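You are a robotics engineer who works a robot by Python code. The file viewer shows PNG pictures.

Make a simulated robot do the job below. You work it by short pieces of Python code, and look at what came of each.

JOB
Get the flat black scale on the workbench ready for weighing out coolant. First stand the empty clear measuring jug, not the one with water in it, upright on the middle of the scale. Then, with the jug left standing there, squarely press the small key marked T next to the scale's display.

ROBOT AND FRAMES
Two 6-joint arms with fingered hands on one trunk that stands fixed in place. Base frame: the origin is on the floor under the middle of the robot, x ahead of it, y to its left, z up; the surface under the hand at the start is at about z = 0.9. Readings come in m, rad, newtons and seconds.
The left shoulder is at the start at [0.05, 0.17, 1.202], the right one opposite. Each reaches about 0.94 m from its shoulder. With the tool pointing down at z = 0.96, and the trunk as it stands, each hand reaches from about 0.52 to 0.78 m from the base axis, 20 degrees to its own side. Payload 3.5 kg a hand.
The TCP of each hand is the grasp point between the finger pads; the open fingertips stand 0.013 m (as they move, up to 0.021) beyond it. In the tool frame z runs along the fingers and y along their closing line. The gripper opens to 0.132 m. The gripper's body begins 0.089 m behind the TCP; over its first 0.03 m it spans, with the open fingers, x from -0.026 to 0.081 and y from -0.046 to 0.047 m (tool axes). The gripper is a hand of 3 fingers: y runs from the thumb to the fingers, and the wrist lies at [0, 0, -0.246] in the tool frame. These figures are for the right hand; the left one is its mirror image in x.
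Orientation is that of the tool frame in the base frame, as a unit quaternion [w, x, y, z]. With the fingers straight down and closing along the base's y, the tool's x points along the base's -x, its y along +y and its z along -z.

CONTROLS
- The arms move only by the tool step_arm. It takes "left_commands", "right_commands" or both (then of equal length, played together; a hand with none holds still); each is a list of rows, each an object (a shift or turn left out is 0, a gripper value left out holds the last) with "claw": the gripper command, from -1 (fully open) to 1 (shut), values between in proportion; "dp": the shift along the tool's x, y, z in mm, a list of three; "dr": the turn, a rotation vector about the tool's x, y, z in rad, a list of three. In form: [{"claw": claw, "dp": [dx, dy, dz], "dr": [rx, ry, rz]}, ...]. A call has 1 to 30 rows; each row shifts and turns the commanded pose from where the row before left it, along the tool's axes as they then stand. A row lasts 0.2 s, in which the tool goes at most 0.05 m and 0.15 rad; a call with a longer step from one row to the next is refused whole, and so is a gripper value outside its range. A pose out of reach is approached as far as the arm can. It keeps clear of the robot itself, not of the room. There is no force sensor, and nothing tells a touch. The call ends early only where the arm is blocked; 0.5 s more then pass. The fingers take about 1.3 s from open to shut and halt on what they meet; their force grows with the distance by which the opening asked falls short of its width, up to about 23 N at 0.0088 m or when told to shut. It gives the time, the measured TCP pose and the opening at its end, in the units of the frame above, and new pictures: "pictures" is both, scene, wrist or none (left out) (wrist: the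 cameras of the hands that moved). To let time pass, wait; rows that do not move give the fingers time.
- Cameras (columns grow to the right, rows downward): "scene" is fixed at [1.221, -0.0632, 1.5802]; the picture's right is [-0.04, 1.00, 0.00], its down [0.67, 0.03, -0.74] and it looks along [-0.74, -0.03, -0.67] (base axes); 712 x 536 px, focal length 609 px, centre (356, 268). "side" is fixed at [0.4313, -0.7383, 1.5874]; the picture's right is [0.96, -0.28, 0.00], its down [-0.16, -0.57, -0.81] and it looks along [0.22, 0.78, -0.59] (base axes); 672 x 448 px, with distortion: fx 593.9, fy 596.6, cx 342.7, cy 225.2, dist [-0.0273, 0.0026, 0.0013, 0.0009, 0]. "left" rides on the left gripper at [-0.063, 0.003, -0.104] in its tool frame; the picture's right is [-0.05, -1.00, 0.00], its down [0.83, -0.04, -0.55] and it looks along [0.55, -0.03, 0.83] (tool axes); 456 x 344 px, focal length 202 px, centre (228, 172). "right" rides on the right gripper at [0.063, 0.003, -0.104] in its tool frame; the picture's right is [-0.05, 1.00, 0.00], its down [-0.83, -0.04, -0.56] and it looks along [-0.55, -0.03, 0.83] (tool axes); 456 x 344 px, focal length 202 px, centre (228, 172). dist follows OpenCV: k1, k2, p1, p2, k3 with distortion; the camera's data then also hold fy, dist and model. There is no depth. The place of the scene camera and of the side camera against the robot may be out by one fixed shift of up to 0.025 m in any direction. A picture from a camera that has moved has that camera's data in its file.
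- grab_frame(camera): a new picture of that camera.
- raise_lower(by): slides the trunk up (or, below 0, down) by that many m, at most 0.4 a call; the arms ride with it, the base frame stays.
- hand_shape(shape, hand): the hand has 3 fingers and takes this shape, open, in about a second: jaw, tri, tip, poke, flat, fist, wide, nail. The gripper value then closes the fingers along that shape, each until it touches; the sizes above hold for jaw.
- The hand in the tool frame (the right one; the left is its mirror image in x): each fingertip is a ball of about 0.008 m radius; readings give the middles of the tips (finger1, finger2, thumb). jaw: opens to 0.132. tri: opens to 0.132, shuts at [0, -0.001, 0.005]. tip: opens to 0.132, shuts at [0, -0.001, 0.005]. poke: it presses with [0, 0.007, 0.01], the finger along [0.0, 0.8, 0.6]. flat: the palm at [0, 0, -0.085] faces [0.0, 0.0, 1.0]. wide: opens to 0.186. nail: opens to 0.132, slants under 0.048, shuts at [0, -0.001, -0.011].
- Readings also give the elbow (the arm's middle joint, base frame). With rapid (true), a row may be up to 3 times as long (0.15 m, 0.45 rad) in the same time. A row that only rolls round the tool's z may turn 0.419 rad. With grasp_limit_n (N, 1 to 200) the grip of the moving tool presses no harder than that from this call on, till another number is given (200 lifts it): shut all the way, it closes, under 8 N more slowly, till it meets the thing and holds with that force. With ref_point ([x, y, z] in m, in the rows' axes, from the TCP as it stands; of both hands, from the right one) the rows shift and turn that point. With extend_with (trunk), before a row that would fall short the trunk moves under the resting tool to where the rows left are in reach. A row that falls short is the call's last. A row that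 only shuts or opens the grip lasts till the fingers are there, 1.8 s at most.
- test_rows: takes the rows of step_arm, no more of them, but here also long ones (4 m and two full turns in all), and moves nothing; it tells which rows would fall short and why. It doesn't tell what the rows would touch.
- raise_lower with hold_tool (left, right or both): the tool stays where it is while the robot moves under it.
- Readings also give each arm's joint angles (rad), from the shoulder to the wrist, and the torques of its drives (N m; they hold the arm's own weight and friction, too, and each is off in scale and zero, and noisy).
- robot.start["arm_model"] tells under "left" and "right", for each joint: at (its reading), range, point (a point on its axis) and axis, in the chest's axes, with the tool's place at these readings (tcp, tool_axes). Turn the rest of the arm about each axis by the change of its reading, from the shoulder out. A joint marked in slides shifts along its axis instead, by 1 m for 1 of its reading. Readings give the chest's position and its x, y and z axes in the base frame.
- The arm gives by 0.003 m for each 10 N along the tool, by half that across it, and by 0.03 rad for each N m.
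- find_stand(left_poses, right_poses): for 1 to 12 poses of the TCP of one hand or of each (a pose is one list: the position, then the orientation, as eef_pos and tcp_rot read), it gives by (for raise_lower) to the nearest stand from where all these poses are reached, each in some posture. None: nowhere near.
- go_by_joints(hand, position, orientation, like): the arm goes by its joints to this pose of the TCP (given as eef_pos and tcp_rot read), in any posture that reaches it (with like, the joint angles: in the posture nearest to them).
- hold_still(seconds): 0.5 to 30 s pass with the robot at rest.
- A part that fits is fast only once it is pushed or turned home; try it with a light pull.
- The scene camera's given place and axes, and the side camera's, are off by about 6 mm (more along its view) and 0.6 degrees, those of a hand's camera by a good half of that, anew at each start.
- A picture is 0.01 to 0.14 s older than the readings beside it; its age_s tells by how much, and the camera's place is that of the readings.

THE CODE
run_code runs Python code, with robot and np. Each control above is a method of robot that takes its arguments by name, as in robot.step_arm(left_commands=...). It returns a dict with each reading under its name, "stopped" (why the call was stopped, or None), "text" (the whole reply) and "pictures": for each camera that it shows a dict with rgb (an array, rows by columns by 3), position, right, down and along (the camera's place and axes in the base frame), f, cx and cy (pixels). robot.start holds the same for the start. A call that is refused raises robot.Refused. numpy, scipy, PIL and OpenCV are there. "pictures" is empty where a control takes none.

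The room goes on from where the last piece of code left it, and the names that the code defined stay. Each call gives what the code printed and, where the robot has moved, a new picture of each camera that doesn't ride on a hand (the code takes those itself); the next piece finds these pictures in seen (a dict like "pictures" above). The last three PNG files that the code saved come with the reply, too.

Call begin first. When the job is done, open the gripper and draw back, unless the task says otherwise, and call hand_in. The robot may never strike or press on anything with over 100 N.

Request:
begin()

```text
The code runs in /workdir/runs/start0.
clock: 0.0
left_eef_pos: [0.5509, 0.1542, 1.1869]
left_tcp_rot: [-0.002, 0.0, 1.0, 0.0]
left_gripper_width: 0.1323
left_shape: jaw
left_fingertips: [[-0.012, 0.0738, 0.0055], [0.0121, 0.074, 0.0047], [0.0001, -0.0754, 0.0032]]
left_joint angles: [-0.031, 2.005, 0.0, 0.131, 0.0, -2.005, 1.604]
left_joint torques: [0.44, 14.09, -0.81, 10.68, -0.14, -0.12, -0.08]
left_elbow: [0.4603, 0.1563, 1.3888]
right_eef_pos: [0.5146, -0.3141, 1.185]
right_tcp_rot: [0.002, 0.001, 1.0, -0.001]
right_gripper_width: 0.1321
right_shape: jaw
right_fingertips: [[0.0117, 0.0741, 0.0048], [-0.0118, 0.0738, 0.005], [0.0002, -0.075, 0.0042]]
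right_joint angles: [0.3, 2.016, 0.0, 0.117, 0.0, -2.011, -1.871]
right_joint torques: [0.69, 7.69, 0.27, 7.65, 0.04, 0.06, 0.02]
right_elbow: [0.4294, -0.2867, 1.3901]
trunk travel left (down, up): [-0.687, 0.023]
chest position: [0.0016, 0.0, 1.2011]
chest axes: [[1.0, 0.0004, -0.0009], [-0.0004, 1.0, 0.0002], [0.0009, -0.0002, 1.0]]
at 0 s; pictures: scene, side
```

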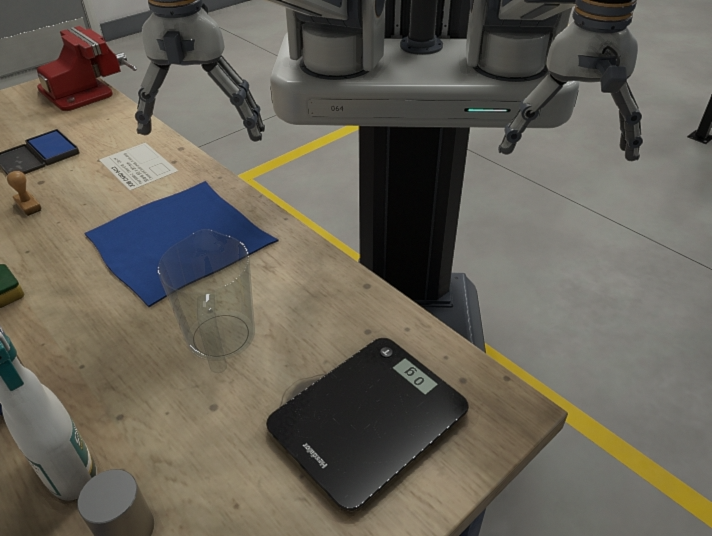

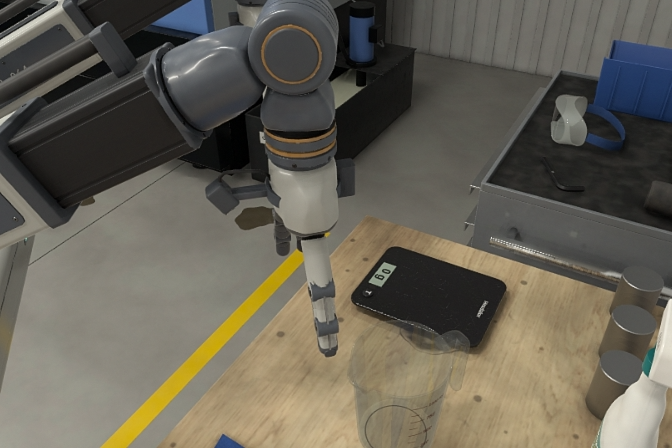

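```python
from PIL import Image
import numpy as np, cv2
print(robot.start.keys())
print(robot.start['arm_model'])
def save(p,name,crop=None,s=2):
    im=Image.fromarray(np.asarray(p['rgb']).astype(np.uint8))
    if crop: im=im.crop(crop)
    im=im.resize((int(im.width*s),int(im.height*s)),Image.LANCZOS); im.save(name)
P=robot.start['pictures']
for k in P: print(k,{a:b for a,b in P[k].items() if a!='rgb'})
L=robot.grab_frame(camera='left'); R=robot.grab_frame(camera='right')
print(L.keys())
save(P['scene'],'scene.png',s=2)
save(L['pictures']['left'],'l.png');save(R['pictures']['right'],'r.png')
```

```text
dict_keys(['stopped', 'text', 'clock', 'left_eef_pos', 'left_tcp_rot', 'left_gripper_width', 'left_shape', 'left_fingertips', 'left_joint angles', 'left_joint torques', 'left_elbow', 'right_eef_pos', 'right_tcp_rot', 'right_gripper_width', 'right_shape', 'right_fingertips', 'right_joint angles', 'right_joint torques', 'right_elbow', 'trunk travel left (down, up)', 'chest position', 'chest axes', 'pictures', 'arm_model'])
{'left': {'at': [-0.03211, 2.00503, 0.0, 0.13142, 0.0, -2.00503, 1.60308], 'range': [[-1.8675, 1.8675], [0.66323, 2.40855], [0.0, 0.0], [0.0, 0.27925], [-2.86234, 2.86234], [-2.00713, 2.00713], [-3.00197, 3.00197]], 'point': [[0.0491, 0.1702, -0.1292], [0.0489, 0.1702, 0.0008], [0.3209, 0.1615, 0.1272], [0.458, 0.1572, 0.191], [0.458, 0.1572, 0.191], [0.5487, 0.1543, 0.2331], [0.5487, 0.1542, 0.1681]], 'axis': [[-0.0009, 0.0002, 1.0], [-0.032, -0.9995, 0.0002], [0.0, 0.0, 0.0], [0.9064, -0.029, 0.4214], [-0.9064, 0.029, -0.4214], [-0.032, -0.9995, 0.0001], [-0.0009, 0.0002, 1.0]], 'slides': [False, False, False, True, False, False, False], 'tcp': [0.5489, 0.1542, -0.0132], 'tool_axes': [[-1.0, -0.0003, -0.0009], [-0.0003, 1.0, -0.0002], [0.0009, -0.0002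, -1.0]]}, 'right': {'at': [0.30072, 2.01516, 0.0, 0.11729, 0.00017, -2.0101, -1.87169], 'range': [[-1.8675, 1.8675], [0.66323, 2.40855], [0.0, 0.0], [0.0, 0.27925], [-2.86234, 2.86234], [-2.00713, 2.00713], [-3.00197, 3.00197]], 'point': [[0.0491, -0.1698, -0.1292], [0.0489, -0.1698, 0.0008], [0.3075, -0.25, 0.13], [0.4259, -0.2867, 0.1892], [0.4259, -0.2867, 0.1892], [0.5121, -0.3134, 0.2322], [0.5125, -0.3135, 0.1672]], 'axis': [[0.0009, -0.0002, -1.0], [-0.2962, -0.9551, -0.0001], [0.0, 0.0, 0.0], [0.862, -0.2673, 0.4307], [0.862, -0.2673, 0.4307], [-0.2961, -0.9552, -0.0002], [0.0058, -0.0016, -1.0]], 'slides': [False, False, False, True, False, False, False], 'tcp': [0.5135, -0.3138, -0.0141], 'tool_axes': [[-1.0, -0.0002, -0.0058], [-0.0002, 1.0, -0.0016], [0.0058, -0.0016, -1.0]]}}
scene {'position': array([ 1.221 , -0.0632,  1.5802]), 'right': array([-0.0386,  0.9993,  0.    ]), 'down': array([ 0.674 ,  0.026 , -0.7383]), 'along': array([-0.7377, -0.0285, -0.6745]), 'f': 608.9, 'cx': 356.0, 'cy': 268.0, 'age_s': 0.042}
right {'position': array([ 0.4501, -0.3112,  1.2894]), 'right': array([ 0.0537,  0.9986, -0.0011]), 'down': array([ 0.8288, -0.0439,  0.5578]), 'along': array([ 0.557 , -0.0309, -0.83  ]), 'f': 201.6, 'cx': 228.0, 'cy': 172.0, 'age_s': 0.021}
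left {'position': array([0.6137, 0.1558, 1.29  ]), 'right': array([ 5.380e-02, -9.985e-01,  6.000e-04]), 'down': array([-0.8301, -0.0444,  0.5558]), 'along': array([-0.5549, -0.0303, -0.8314]), 'f': 201.6, 'cx': 228.0, 'cy': 172.0, 'age_s': 0.05}
side {'position': array([ 0.4313, -0.7383,  1.5874]), 'right': array([ 0.9611, -0.2761,  0.    ]), 'down': array([-0.1625, -0.5656, -0.8085]), 'along': array([ 0.2232,  0.7771, -0.5885]), 'f': 593.9, 'cx': 342.7, 'cy': 225.2, 'fy': 596.6, 'dist': array([-0.0273,  0.0026,  0.0013,  0.0009,  0.    ]), 'model': 'radial', 'age_s': 0.017}
dict_keys(['stopped', 'text', 'taken', 'pictures'])
at 0 s; pictures: scene.png, l.png, r.png
```

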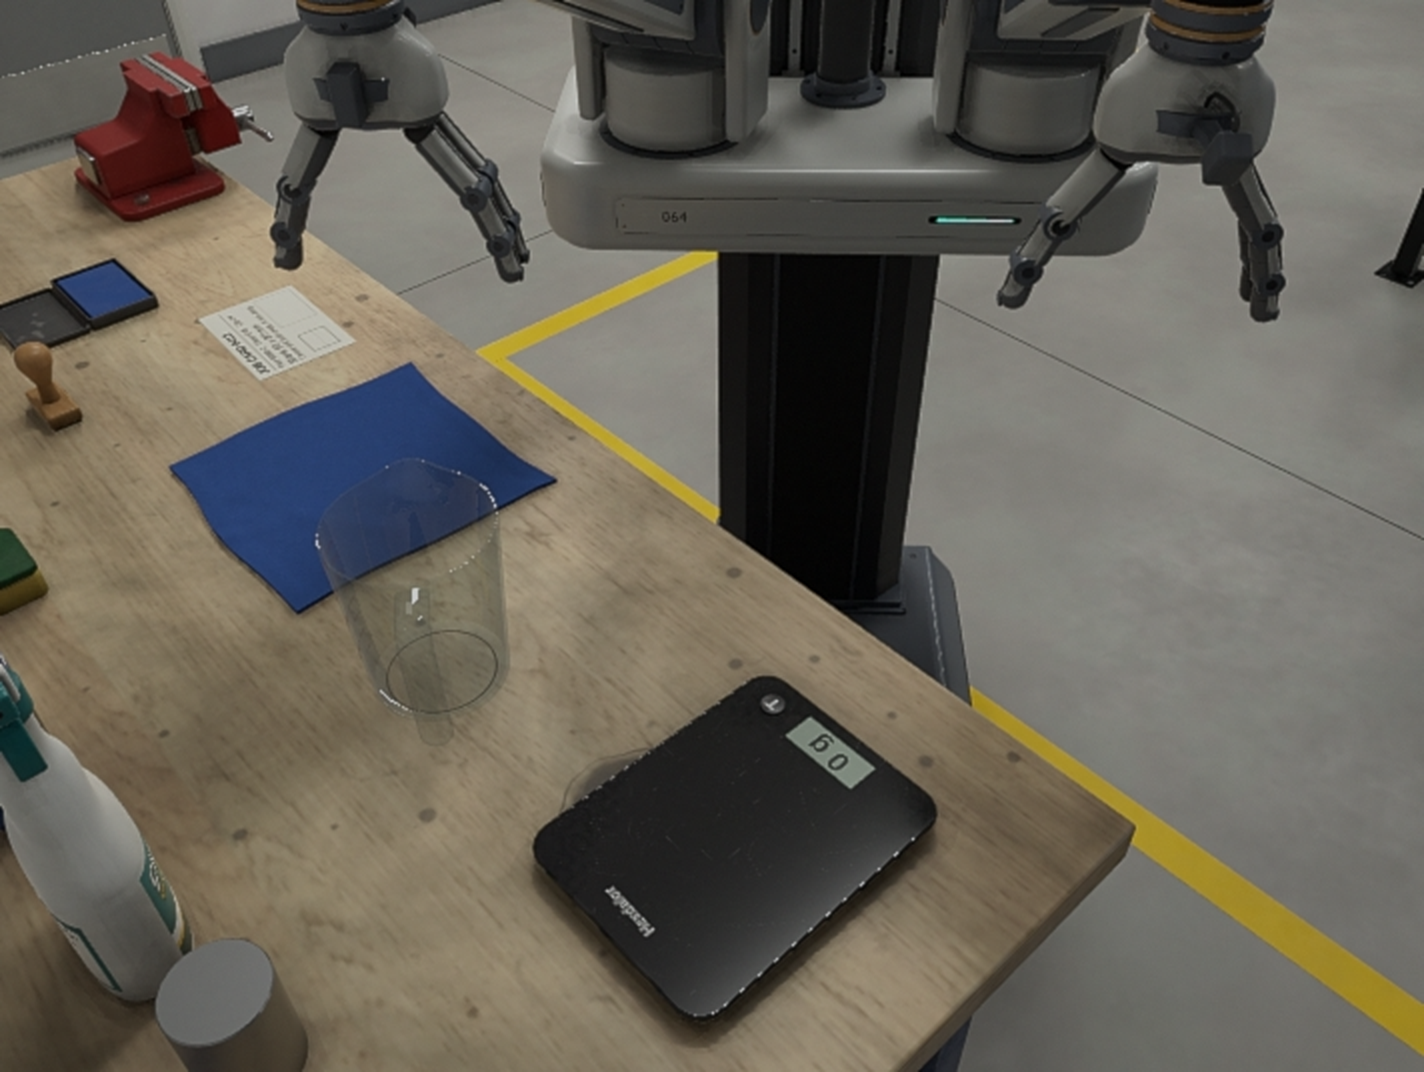

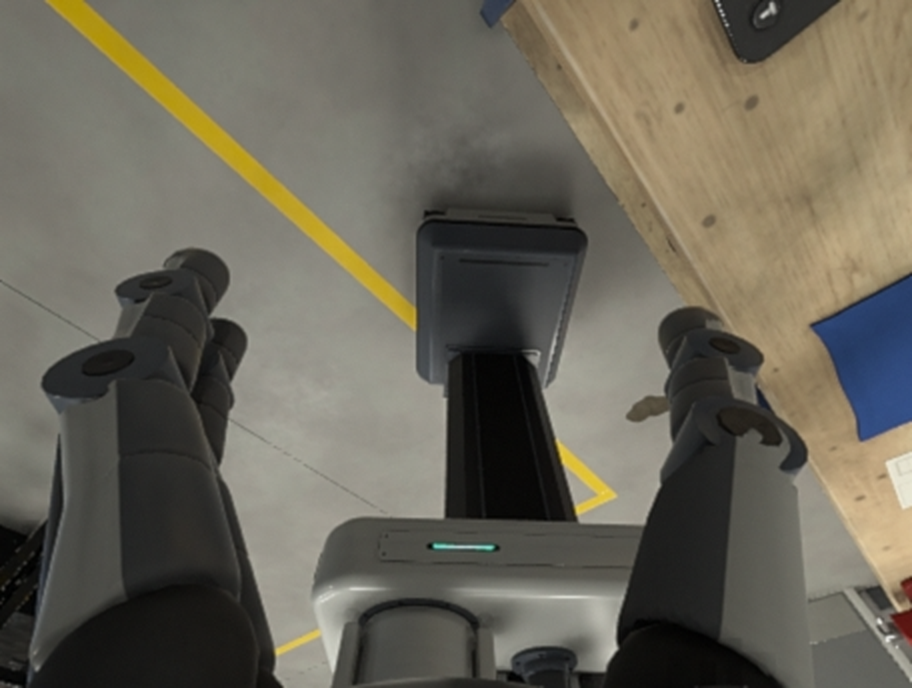

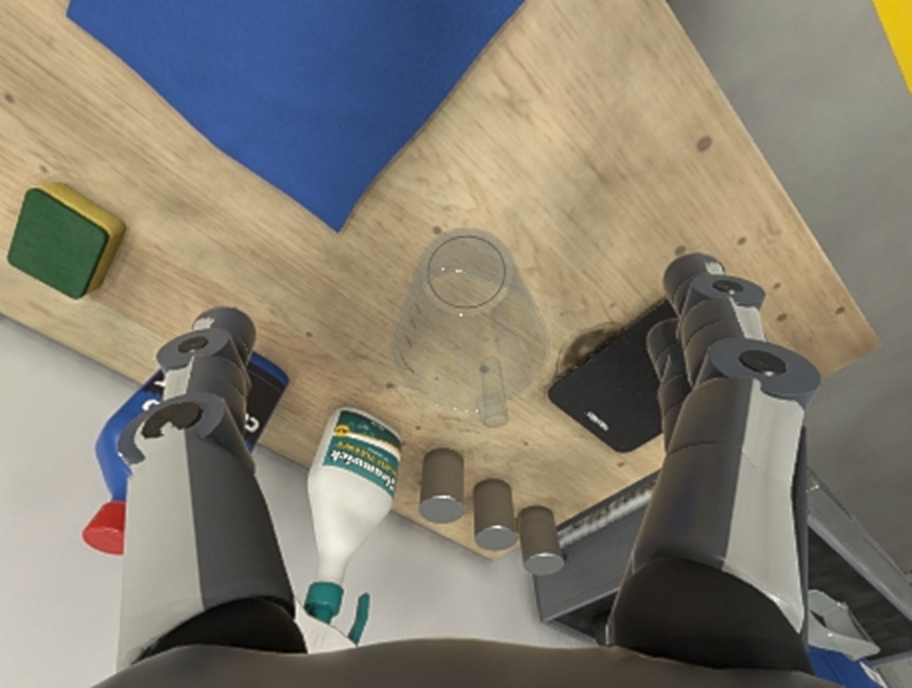

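```python
save(P['side'],'side.png',crop=(300,200,672,448),s=4)
save(P['scene'],'scene.png',crop=(130,200,330,400),s=6)
save(R['pictures']['right'],'r.png',crop=(170,90,310,230),s=7)
```

```text
at 0 s; pictures: side.png, scene.png, r.png
```

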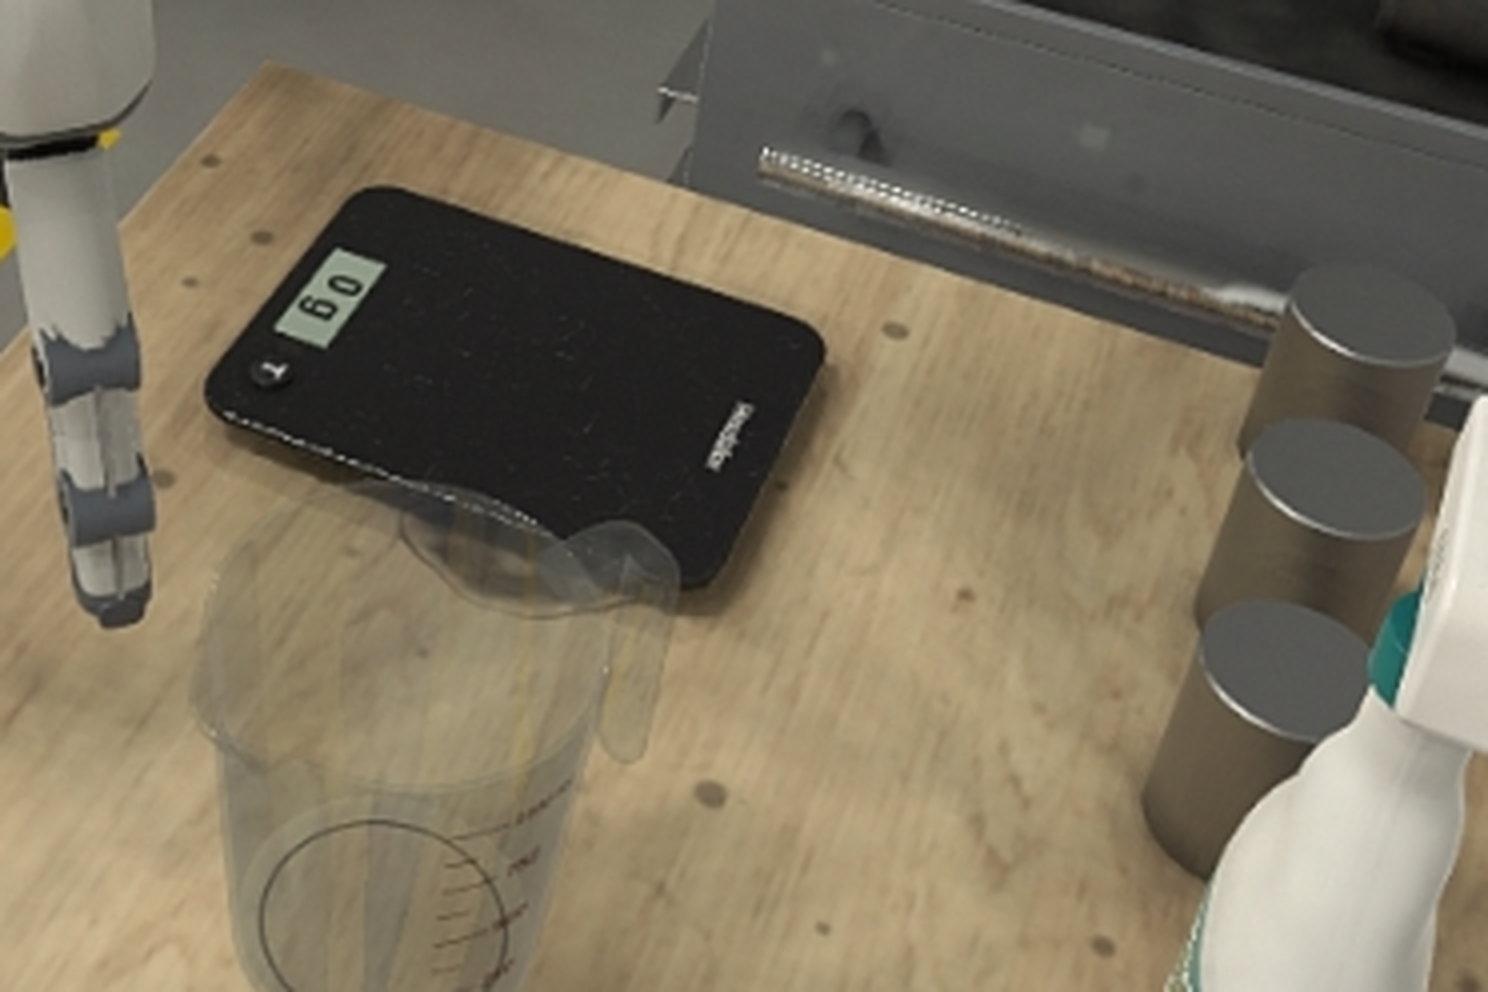

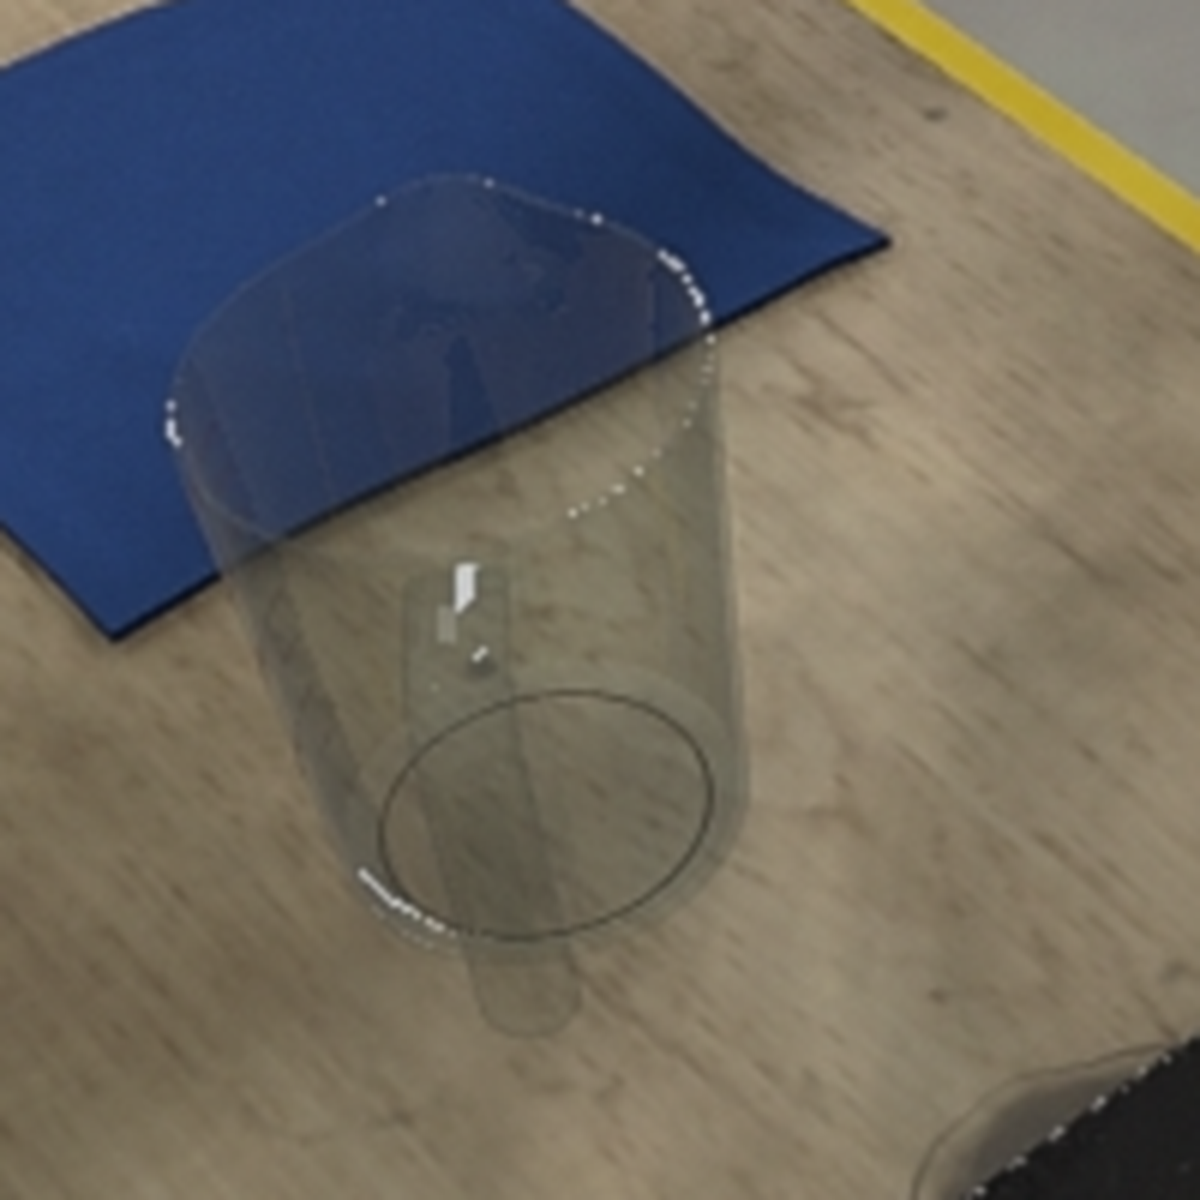

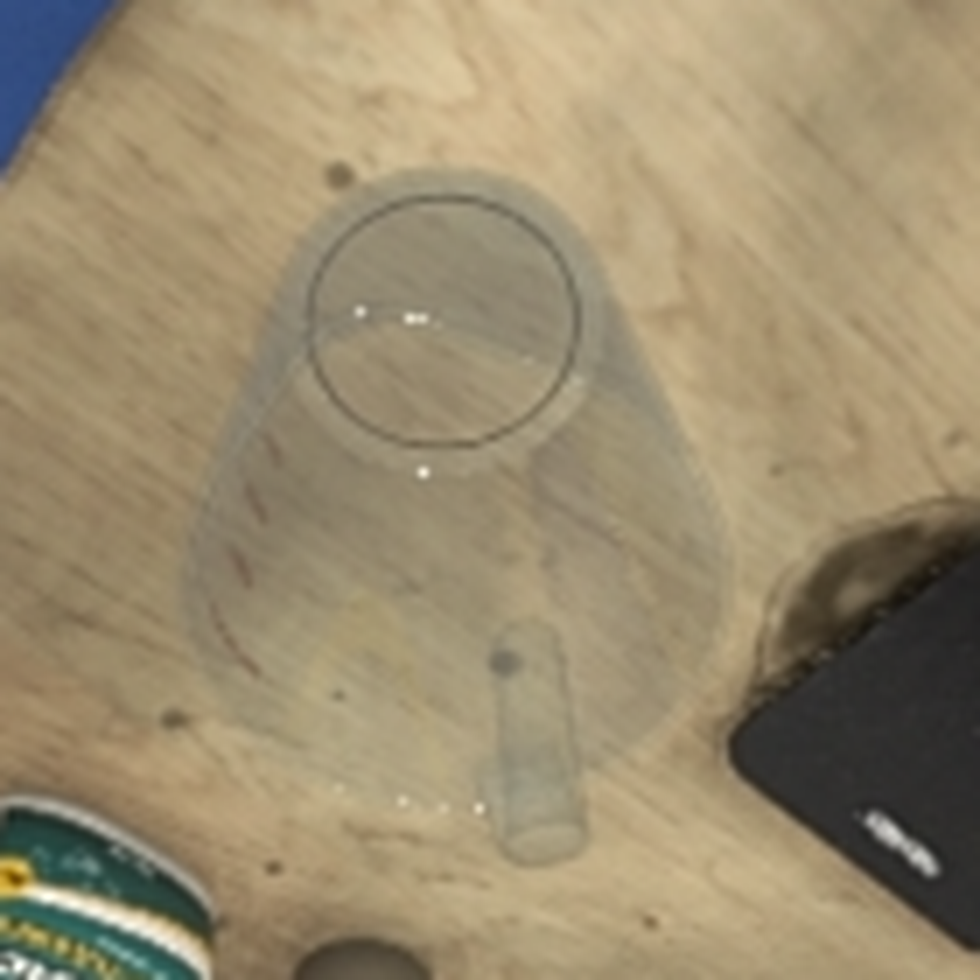

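```python
from scipy.spatial.transform import Rotation as Rot
def ray(c,u,v):
    fy=c.get('fy',c['f'])
    x=(u-c['cx'])/c['f']; y=(v-c['cy'])/fy
    if 'dist' in c:
        K=np.array([[c['f'],0,c['cx']],[0,fy,c['cy']],[0,0,1.]])
        x,y=cv2.undistortPoints(np.array([[[u,v]]],float),K,np.array(c['dist'],float))[0,0]
    d=x*np.array(c['right'])+y*np.array(c['down'])+np.array(c['along'])
    return np.array(c['position'],float),d/np.linalg.norm(d)
def proj(c,p):
    p=np.atleast_2d(p)-np.array(c['position'])
    q=np.stack([p@np.array(c['right']),p@np.array(c['down']),p@np.array(c['along'])],1)
    fy=c.get('fy',c['f'])
    K=np.array([[c['f'],0,c['cx']],[0,fy,c['cy']],[0,0,1.]])
    d=np.array(c['dist'],float) if 'dist' in c else np.zeros(5)
    return cv2.projectPoints(q,np.zeros(3),np.zeros(3),K,d)[0][:,0]
def onz(c,u,v,z):
    o,d=ray(c,u,v); return o+d*(z-o[2])/d[2]
def tri(*obs):
    A=np.zeros((3,3));b=np.zeros(3);rs=[ray(*o) for o in obs]
    for o,d in rs:
        M=np.eye(3)-np.outer(d,d);A+=M;b+=M@o
    p=np.linalg.solve(A,b)
    return p.round(4),[round(float(np.linalg.norm(np.cross(p-o,d))),4) for o,d in rs]
SC=P['scene'];SD=P['side'];R0=R['pictures']['right'];L0=L['pictures']['left']
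print('ring',tri((SC,221,335.8),(R0,233.4,135.9),(SD,396.2,431)))
print('ring sc/sd',tri((SC,221,335.8),(SD,396.2,431)))
print('key',tri((SC,386,352),(SD,367.7,293.7),(L0,383,6.5)))
print('key',tri((SC,386,352),(SD,367.7,293.7)))
print('table corner',tri((SC,567.5,413.5),(SD,367.5,215.5),(R0,440,172)))
print('cloth corner',tri((SC,149,306),(R0,169.5,116)))
print('cloth corner2',tri((SC,278,240),(L0,405,162)))
print('logo',tri((SC,315,455),(SD,482.3,309),(R0,298.5,210.5)))
print('handle bottom',tri((SC,217.7,370),(SD,456,388)))
print('spout',tri((SC,205,229),(SD,348,375),(R0,227,135.5)))
for z in (0.9,):
  for uv in [(386,335),(471,408),(352,513),(264,423)]: print(onz(SC,*uv,0.92))
```

```text
ring (array([ 0.6282, -0.2976,  0.8938]), [0.01, 0.0125, 0.0062])
ring sc/sd (array([ 0.6317, -0.2899,  0.8943]), [0.0042, 0.0042])
key (array([ 0.6677, -0.0519,  0.9227]), [0.0104, 0.0037, 0.0105])
key (array([ 0.6713, -0.0446,  0.9165]), [0.0032, 0.0032])
table corner (array([0.7491, 0.1934, 0.8909]), [0.0072, 0.0046, 0.0101])
cloth corner (array([ 0.5715, -0.423 ,  0.8965]), [0.0109, 0.0109])
cloth corner2 (array([ 0.4162, -0.2317,  0.9139]), [0.0074, 0.0074])
logo (array([ 0.8348, -0.1373,  0.9145]), [0.01, 0.0052, 0.0123])
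handle bottom (array([ 0.7231, -0.271 ,  0.93  ]), [0.0049, 0.0049])
spout (array([ 0.5593, -0.3089,  1.0438]), [0.0074, 0.0045, 0.0098])
[ 0.63968444 -0.04258731  0.92      ]
[0.75960617 0.06677597 0.92      ]
[ 0.90417142 -0.07991836  0.92      ]
[ 0.79209174 -0.19553084  0.92      ]
at 0 s; pictures: none, as the robot has not moved
```

```python
state={}
def upd(r):
    for k,v in r.items():
        if k not in('pictures','text'): state[k]=v
    return r
upd(robot.start)
def q2R(q): return Rot.from_quat([q[1],q[2],q[3],q[0]]).as_matrix()
def R2q(R):
    q=Rot.from_matrix(R).as_quat(); return [q[3],q[0],q[1],q[2]]
def pose(h): return np.array(state[h+'_eef_pos'],float),q2R(state[h+'_tcp_rot'])
DOWN=np.diag([-1.,1,-1])
def Rz(deg): return Rot.from_euler('z',deg,degrees=True).as_matrix()
def rows_to(h,p1,R1=None,step=0.03,rstep=0.12,claw=None,start=None):
    p0,R0_=pose(h) if start is None else start
    p1=np.array(p1,float)
    if R1 is None: R1=R0_
    rv=Rot.from_matrix(R0_.T@R1).as_rotvec()
    n=max(1,int(np.ceil(max(np.linalg.norm(p1-p0)/step,np.linalg.norm(rv)/rstep))))
    rows=[];Rc=R0_.copy()
    for i in range(n):
        row={'dp':(Rc.T@(p1-p0)/n*1000).tolist(),'dr':(rv/n).tolist()}
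        if claw is not None: row['claw']=claw
        rows.append(row); Rc=Rc@Rot.from_rotvec(rv/n).as_matrix()
    return rows
def show(h):
    p,R_=pose(h); print(h,'pos',p.round(4),'z',R_[:,2].round(3),'y',R_[:,1].round(3),'w',state[h+'_gripper_width'],'q',state[h+'_joint angles'],'stopped',state.get('stopped'),'t',state['clock'])
def move(h,p1,R1=None,step=0.03,rstep=0.12,claw=None,pictures='wrist',**kw):
    rows=rows_to(h,p1,R1,step,rstep,claw)
    for i in range(0,len(rows),30):
        r=upd(robot.step_arm(**{h+'_commands':rows[i:i+30]},pictures=pictures,**kw))
        if r['stopped']: print(r['text']);break
    show(h); return r
def test(h,p1,R1=None,start=None):
    r=robot.test_rows(**{h+'_commands':rows_to(h,p1,R1,0.05,0.15)[:30]}); print(r['text']); return r
def grab(c): return robot.grab_frame(camera=c)['pictures'][c]
p,_=pose('right')
test('right',p,Rz(-80)@DOWN)
r=move('right',p,Rz(-80)@DOWN)
R1=grab('right'); save(R1,'r.png',s=3)
```

```text
every row is in reach
right fingertips at the last pose, as now bent (base frame): [[0.585, -0.289, 1.181], [0.59, -0.313, 1.181], [0.441, -0.327, 1.182]]
right pos [ 0.5143 -0.3138  1.1851] z [ 0.006 -0.005 -1.   ] y [0.984 0.176 0.005] w 0.1321 q [0.298, 2.016, 0.0, 0.117, -0.002, -2.007, -0.476] stopped None t 3.5
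at 4 s; pictures: scene, side, r.png
```

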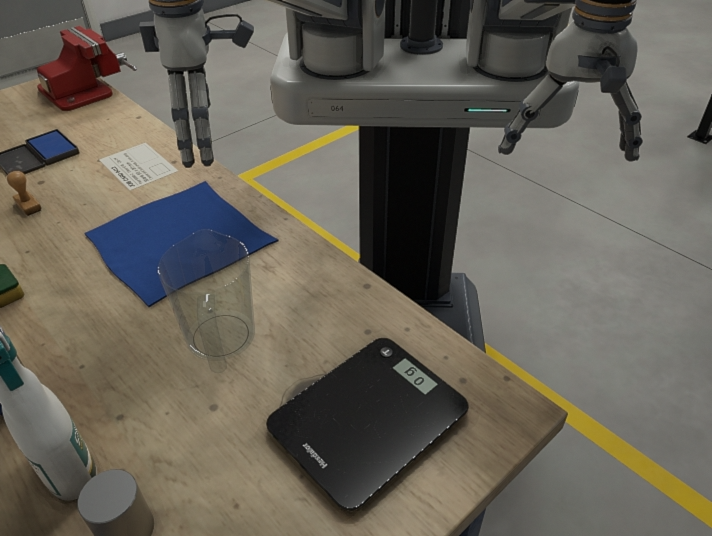

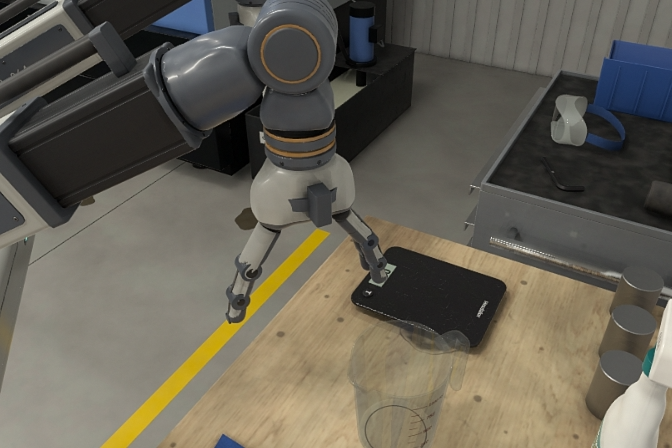

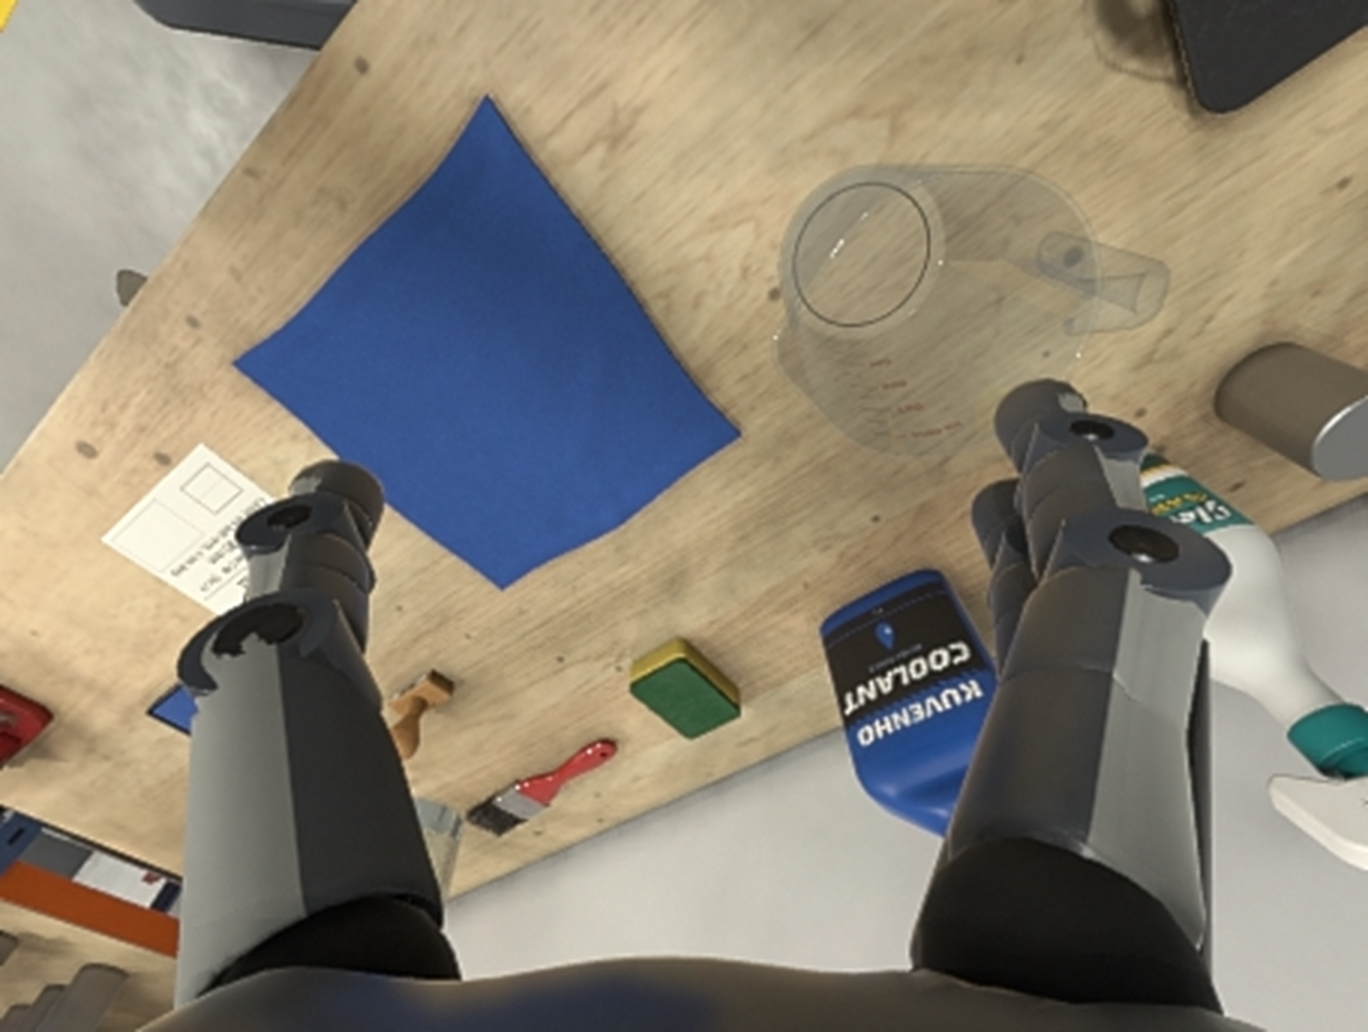

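```python
r=move('right',p,Rz(-115)@DOWN)
R2=grab('right'); save(R2,'r.png',s=3); save(R2,'r2.png',crop=(170,200,290,320),s=8)
SC2=grab('scene');SD2=grab('side'); st2=dict(state)
```

```text
right pos [ 0.5144 -0.3144  1.1846] z [-0.001  0.002 -1.   ] y [ 0.906 -0.424 -0.002] w 0.1321 q [0.302, 2.014, 0.0, 0.119, 0.002, -2.012, 0.138] stopped None t 5.3
at 5 s; pictures: scene, side, r.png, r2.png
```

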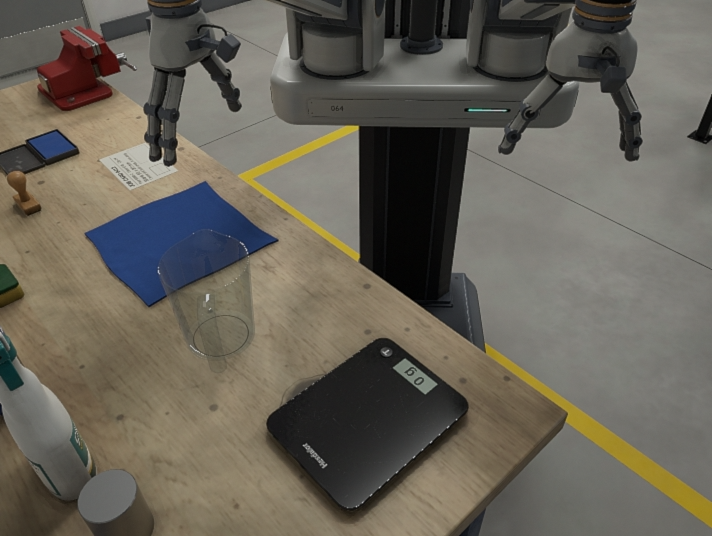

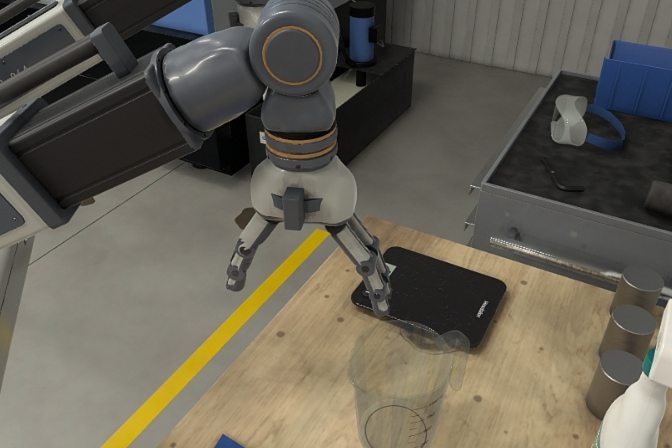

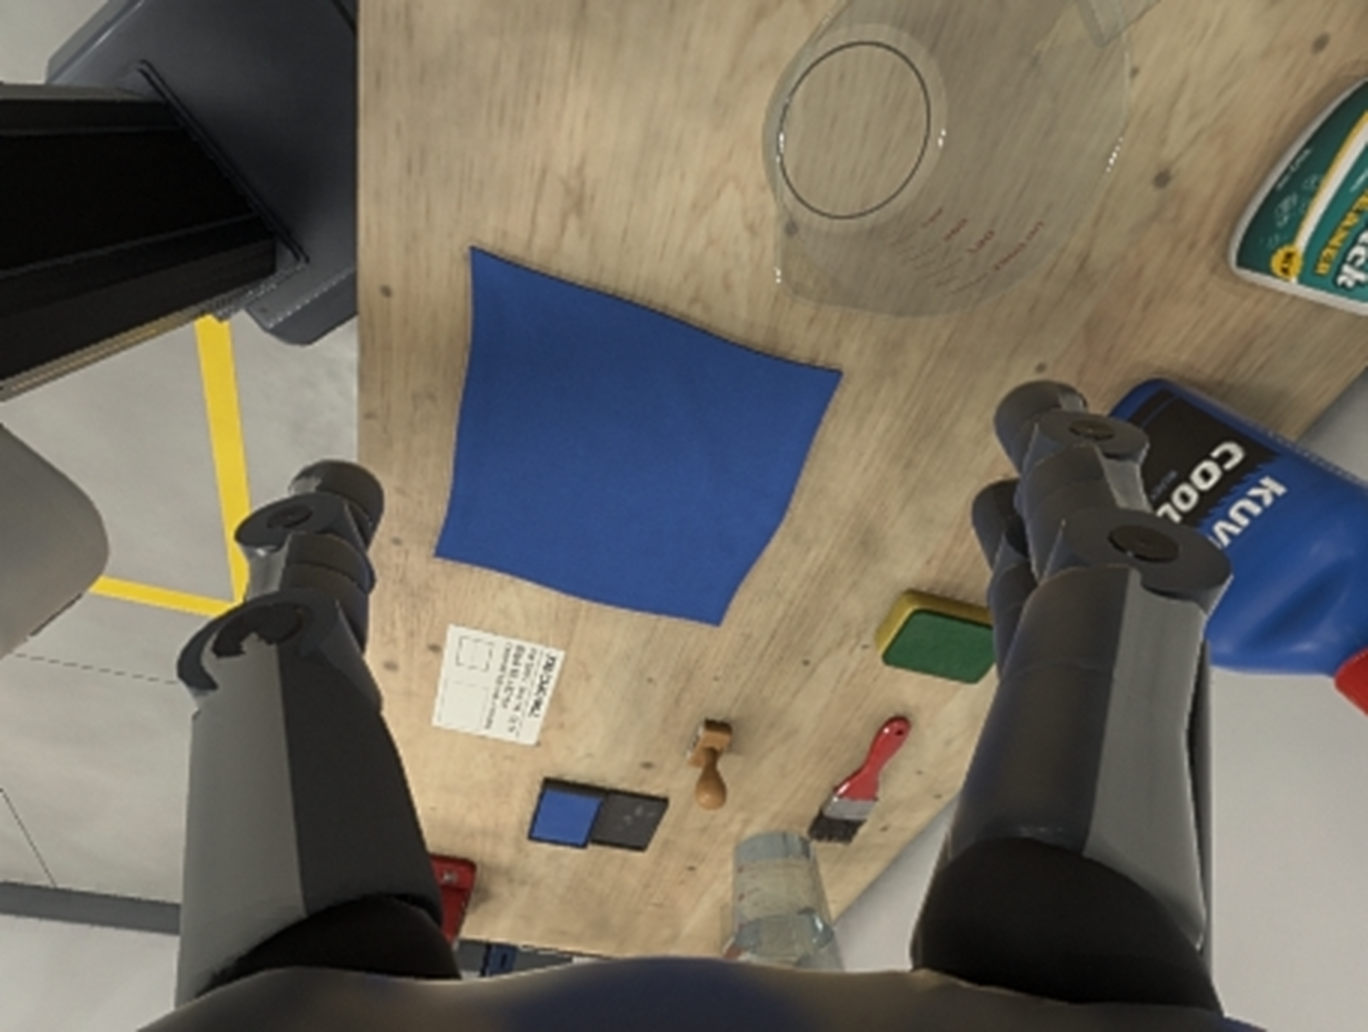

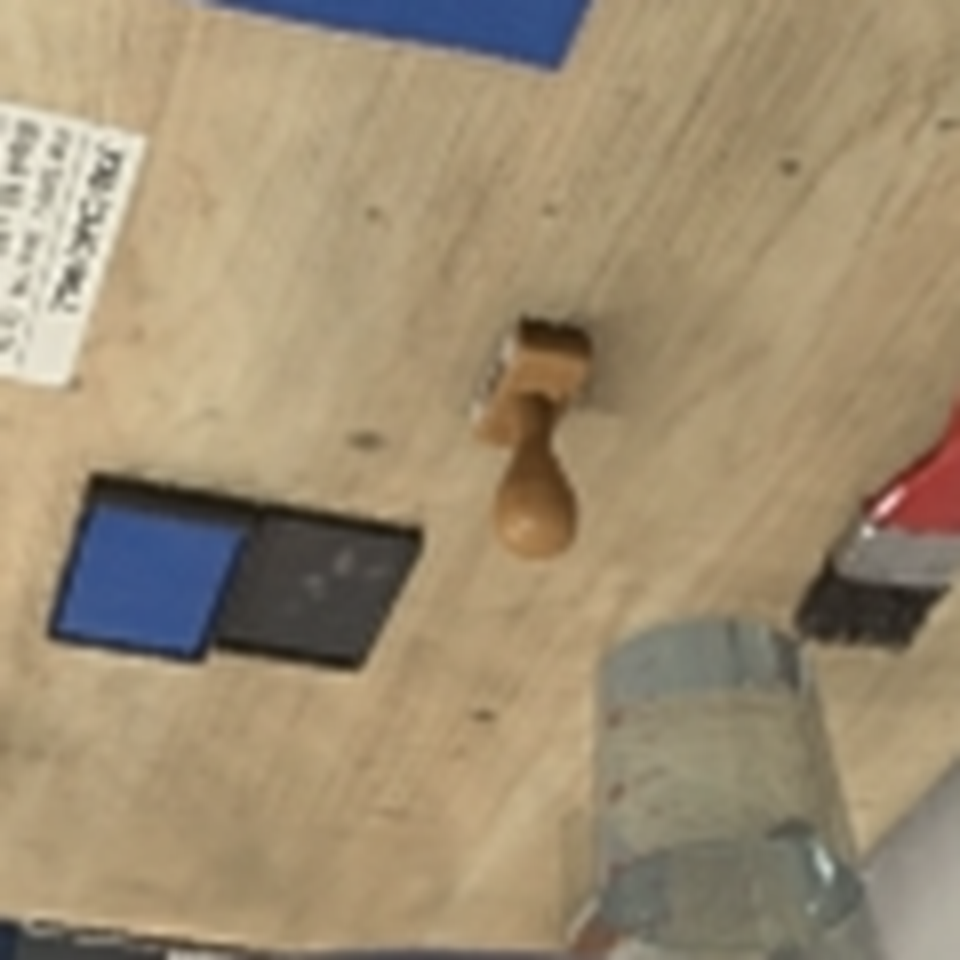

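```python
def Rg(head,tilt):
    a=np.radians(tilt)
    x=np.array([np.cos(a),0,np.sin(a)]);z=np.array([np.sin(a),0,-np.cos(a)])
    return Rz(head)@np.stack([x,np.cross(z,x),z],1)
views=[('right',R0),('right',R1),('right',R2),('left',L0)]
fix=[(SC,SD,dict(robot.start)),(SC2,SD2,st2)]
test('right',[0.62,-0.30,1.17],Rg(15,30))
print(robot.find_stand(right_poses=[[0.63,-0.30,1.02]+R2q(Rg(15,30)),[0.775,-0.06,1.04]+R2q(Rg(15,30)),[0.775,-0.06,1.15]+R2q(Rg(15,30))])['text'])
r=move('right',[0.62,-0.30,1.17],Rg(15,30))
R3=grab('right'); save(R3,'r.png',s=3); views.append(('right',R3))
fix.append((grab('scene'),grab('side'),dict(state)))
```

```text
every row is in reach
right fingertips at the last pose, as now bent (base frame): [[0.652, -0.368, 1.172], [0.632, -0.373, 1.161], [0.603, -0.227, 1.168]]
by: 0.0
right pos [ 0.62   -0.2992  1.1731] z [ 0.479  0.135 -0.867] y [ 0.258 -0.966 -0.007] w 0.1321 q [0.344, 1.939, 0.0, 0.094, 0.291, -1.504, 1.012] stopped None t 7.5
at 7 s; pictures: scene, side, r.png
```

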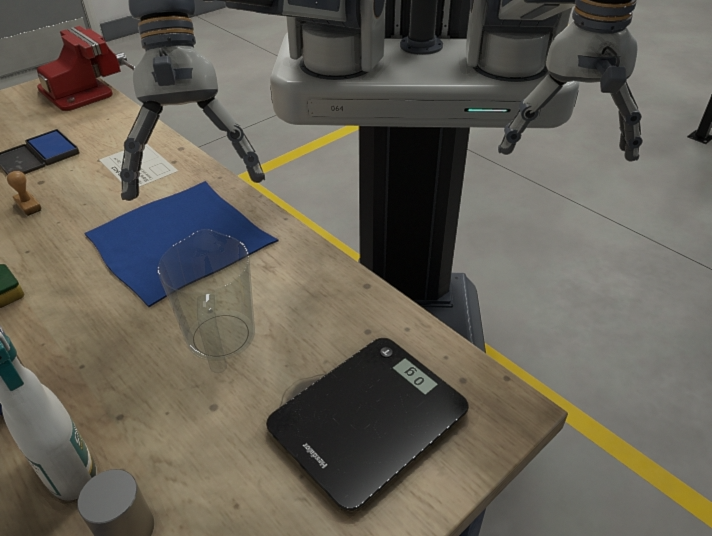

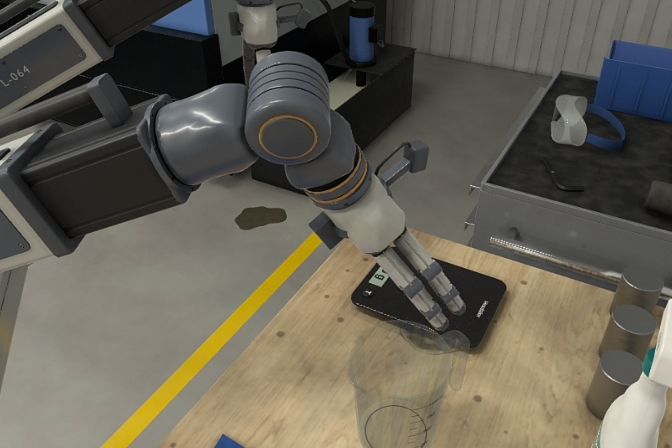

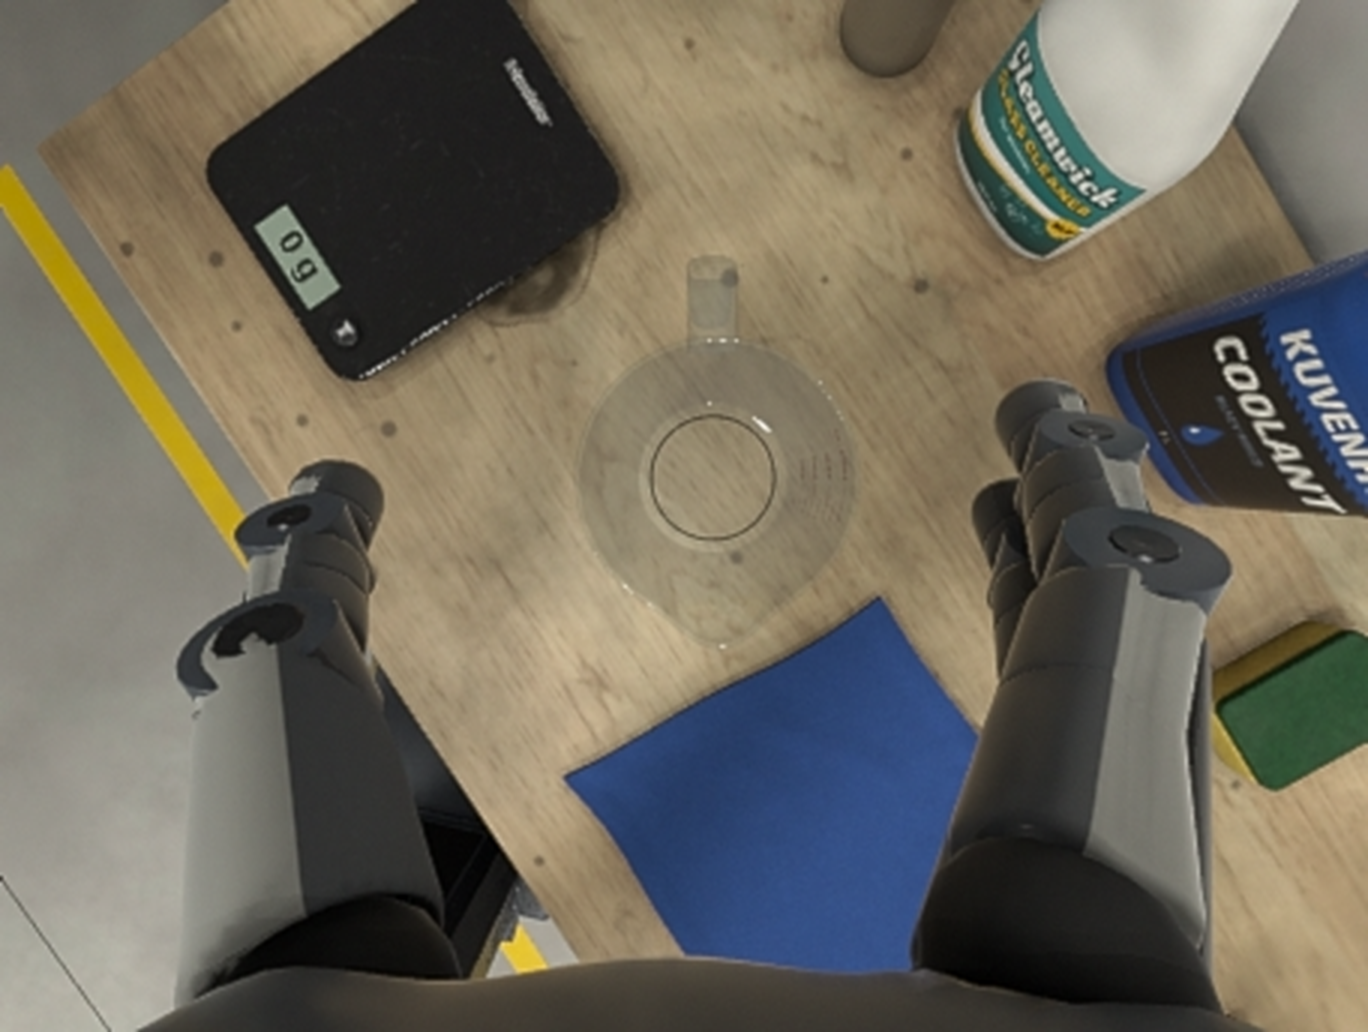

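```python
r=move('right',[0.76,-0.07,1.14],Rg(15,30))
R4=grab('right'); save(R4,'r4.png',s=3); views.append(('right',R4))
fix.append((grab('scene'),grab('side'),dict(state)))
r=move('right',[0.68,-0.07,1.05],Rg(15,30))
R5=grab('right'); save(R5,'r5.png',s=3); views.append(('right',R5))
fix.append((grab('scene'),grab('side'),dict(state)))
```

```text
right pos [ 0.7605 -0.069   1.1368] z [ 0.48   0.133 -0.867] y [ 0.26  -0.966 -0.005] w 0.1321 q [-0.113, 1.819, 0.0, 0.194, 0.08, -1.304, 1.422] stopped None t 10.6
right pos [ 0.6805 -0.0716  1.0495] z [ 0.486  0.125 -0.865] y [ 0.259 -0.966  0.006] w 0.1321 q [-0.131, 1.691, 0.0, 0.098, 0.066, -1.168, 1.428] stopped None t 11.9
at 12 s; pictures: scene, side, r4.png, r5.png
```

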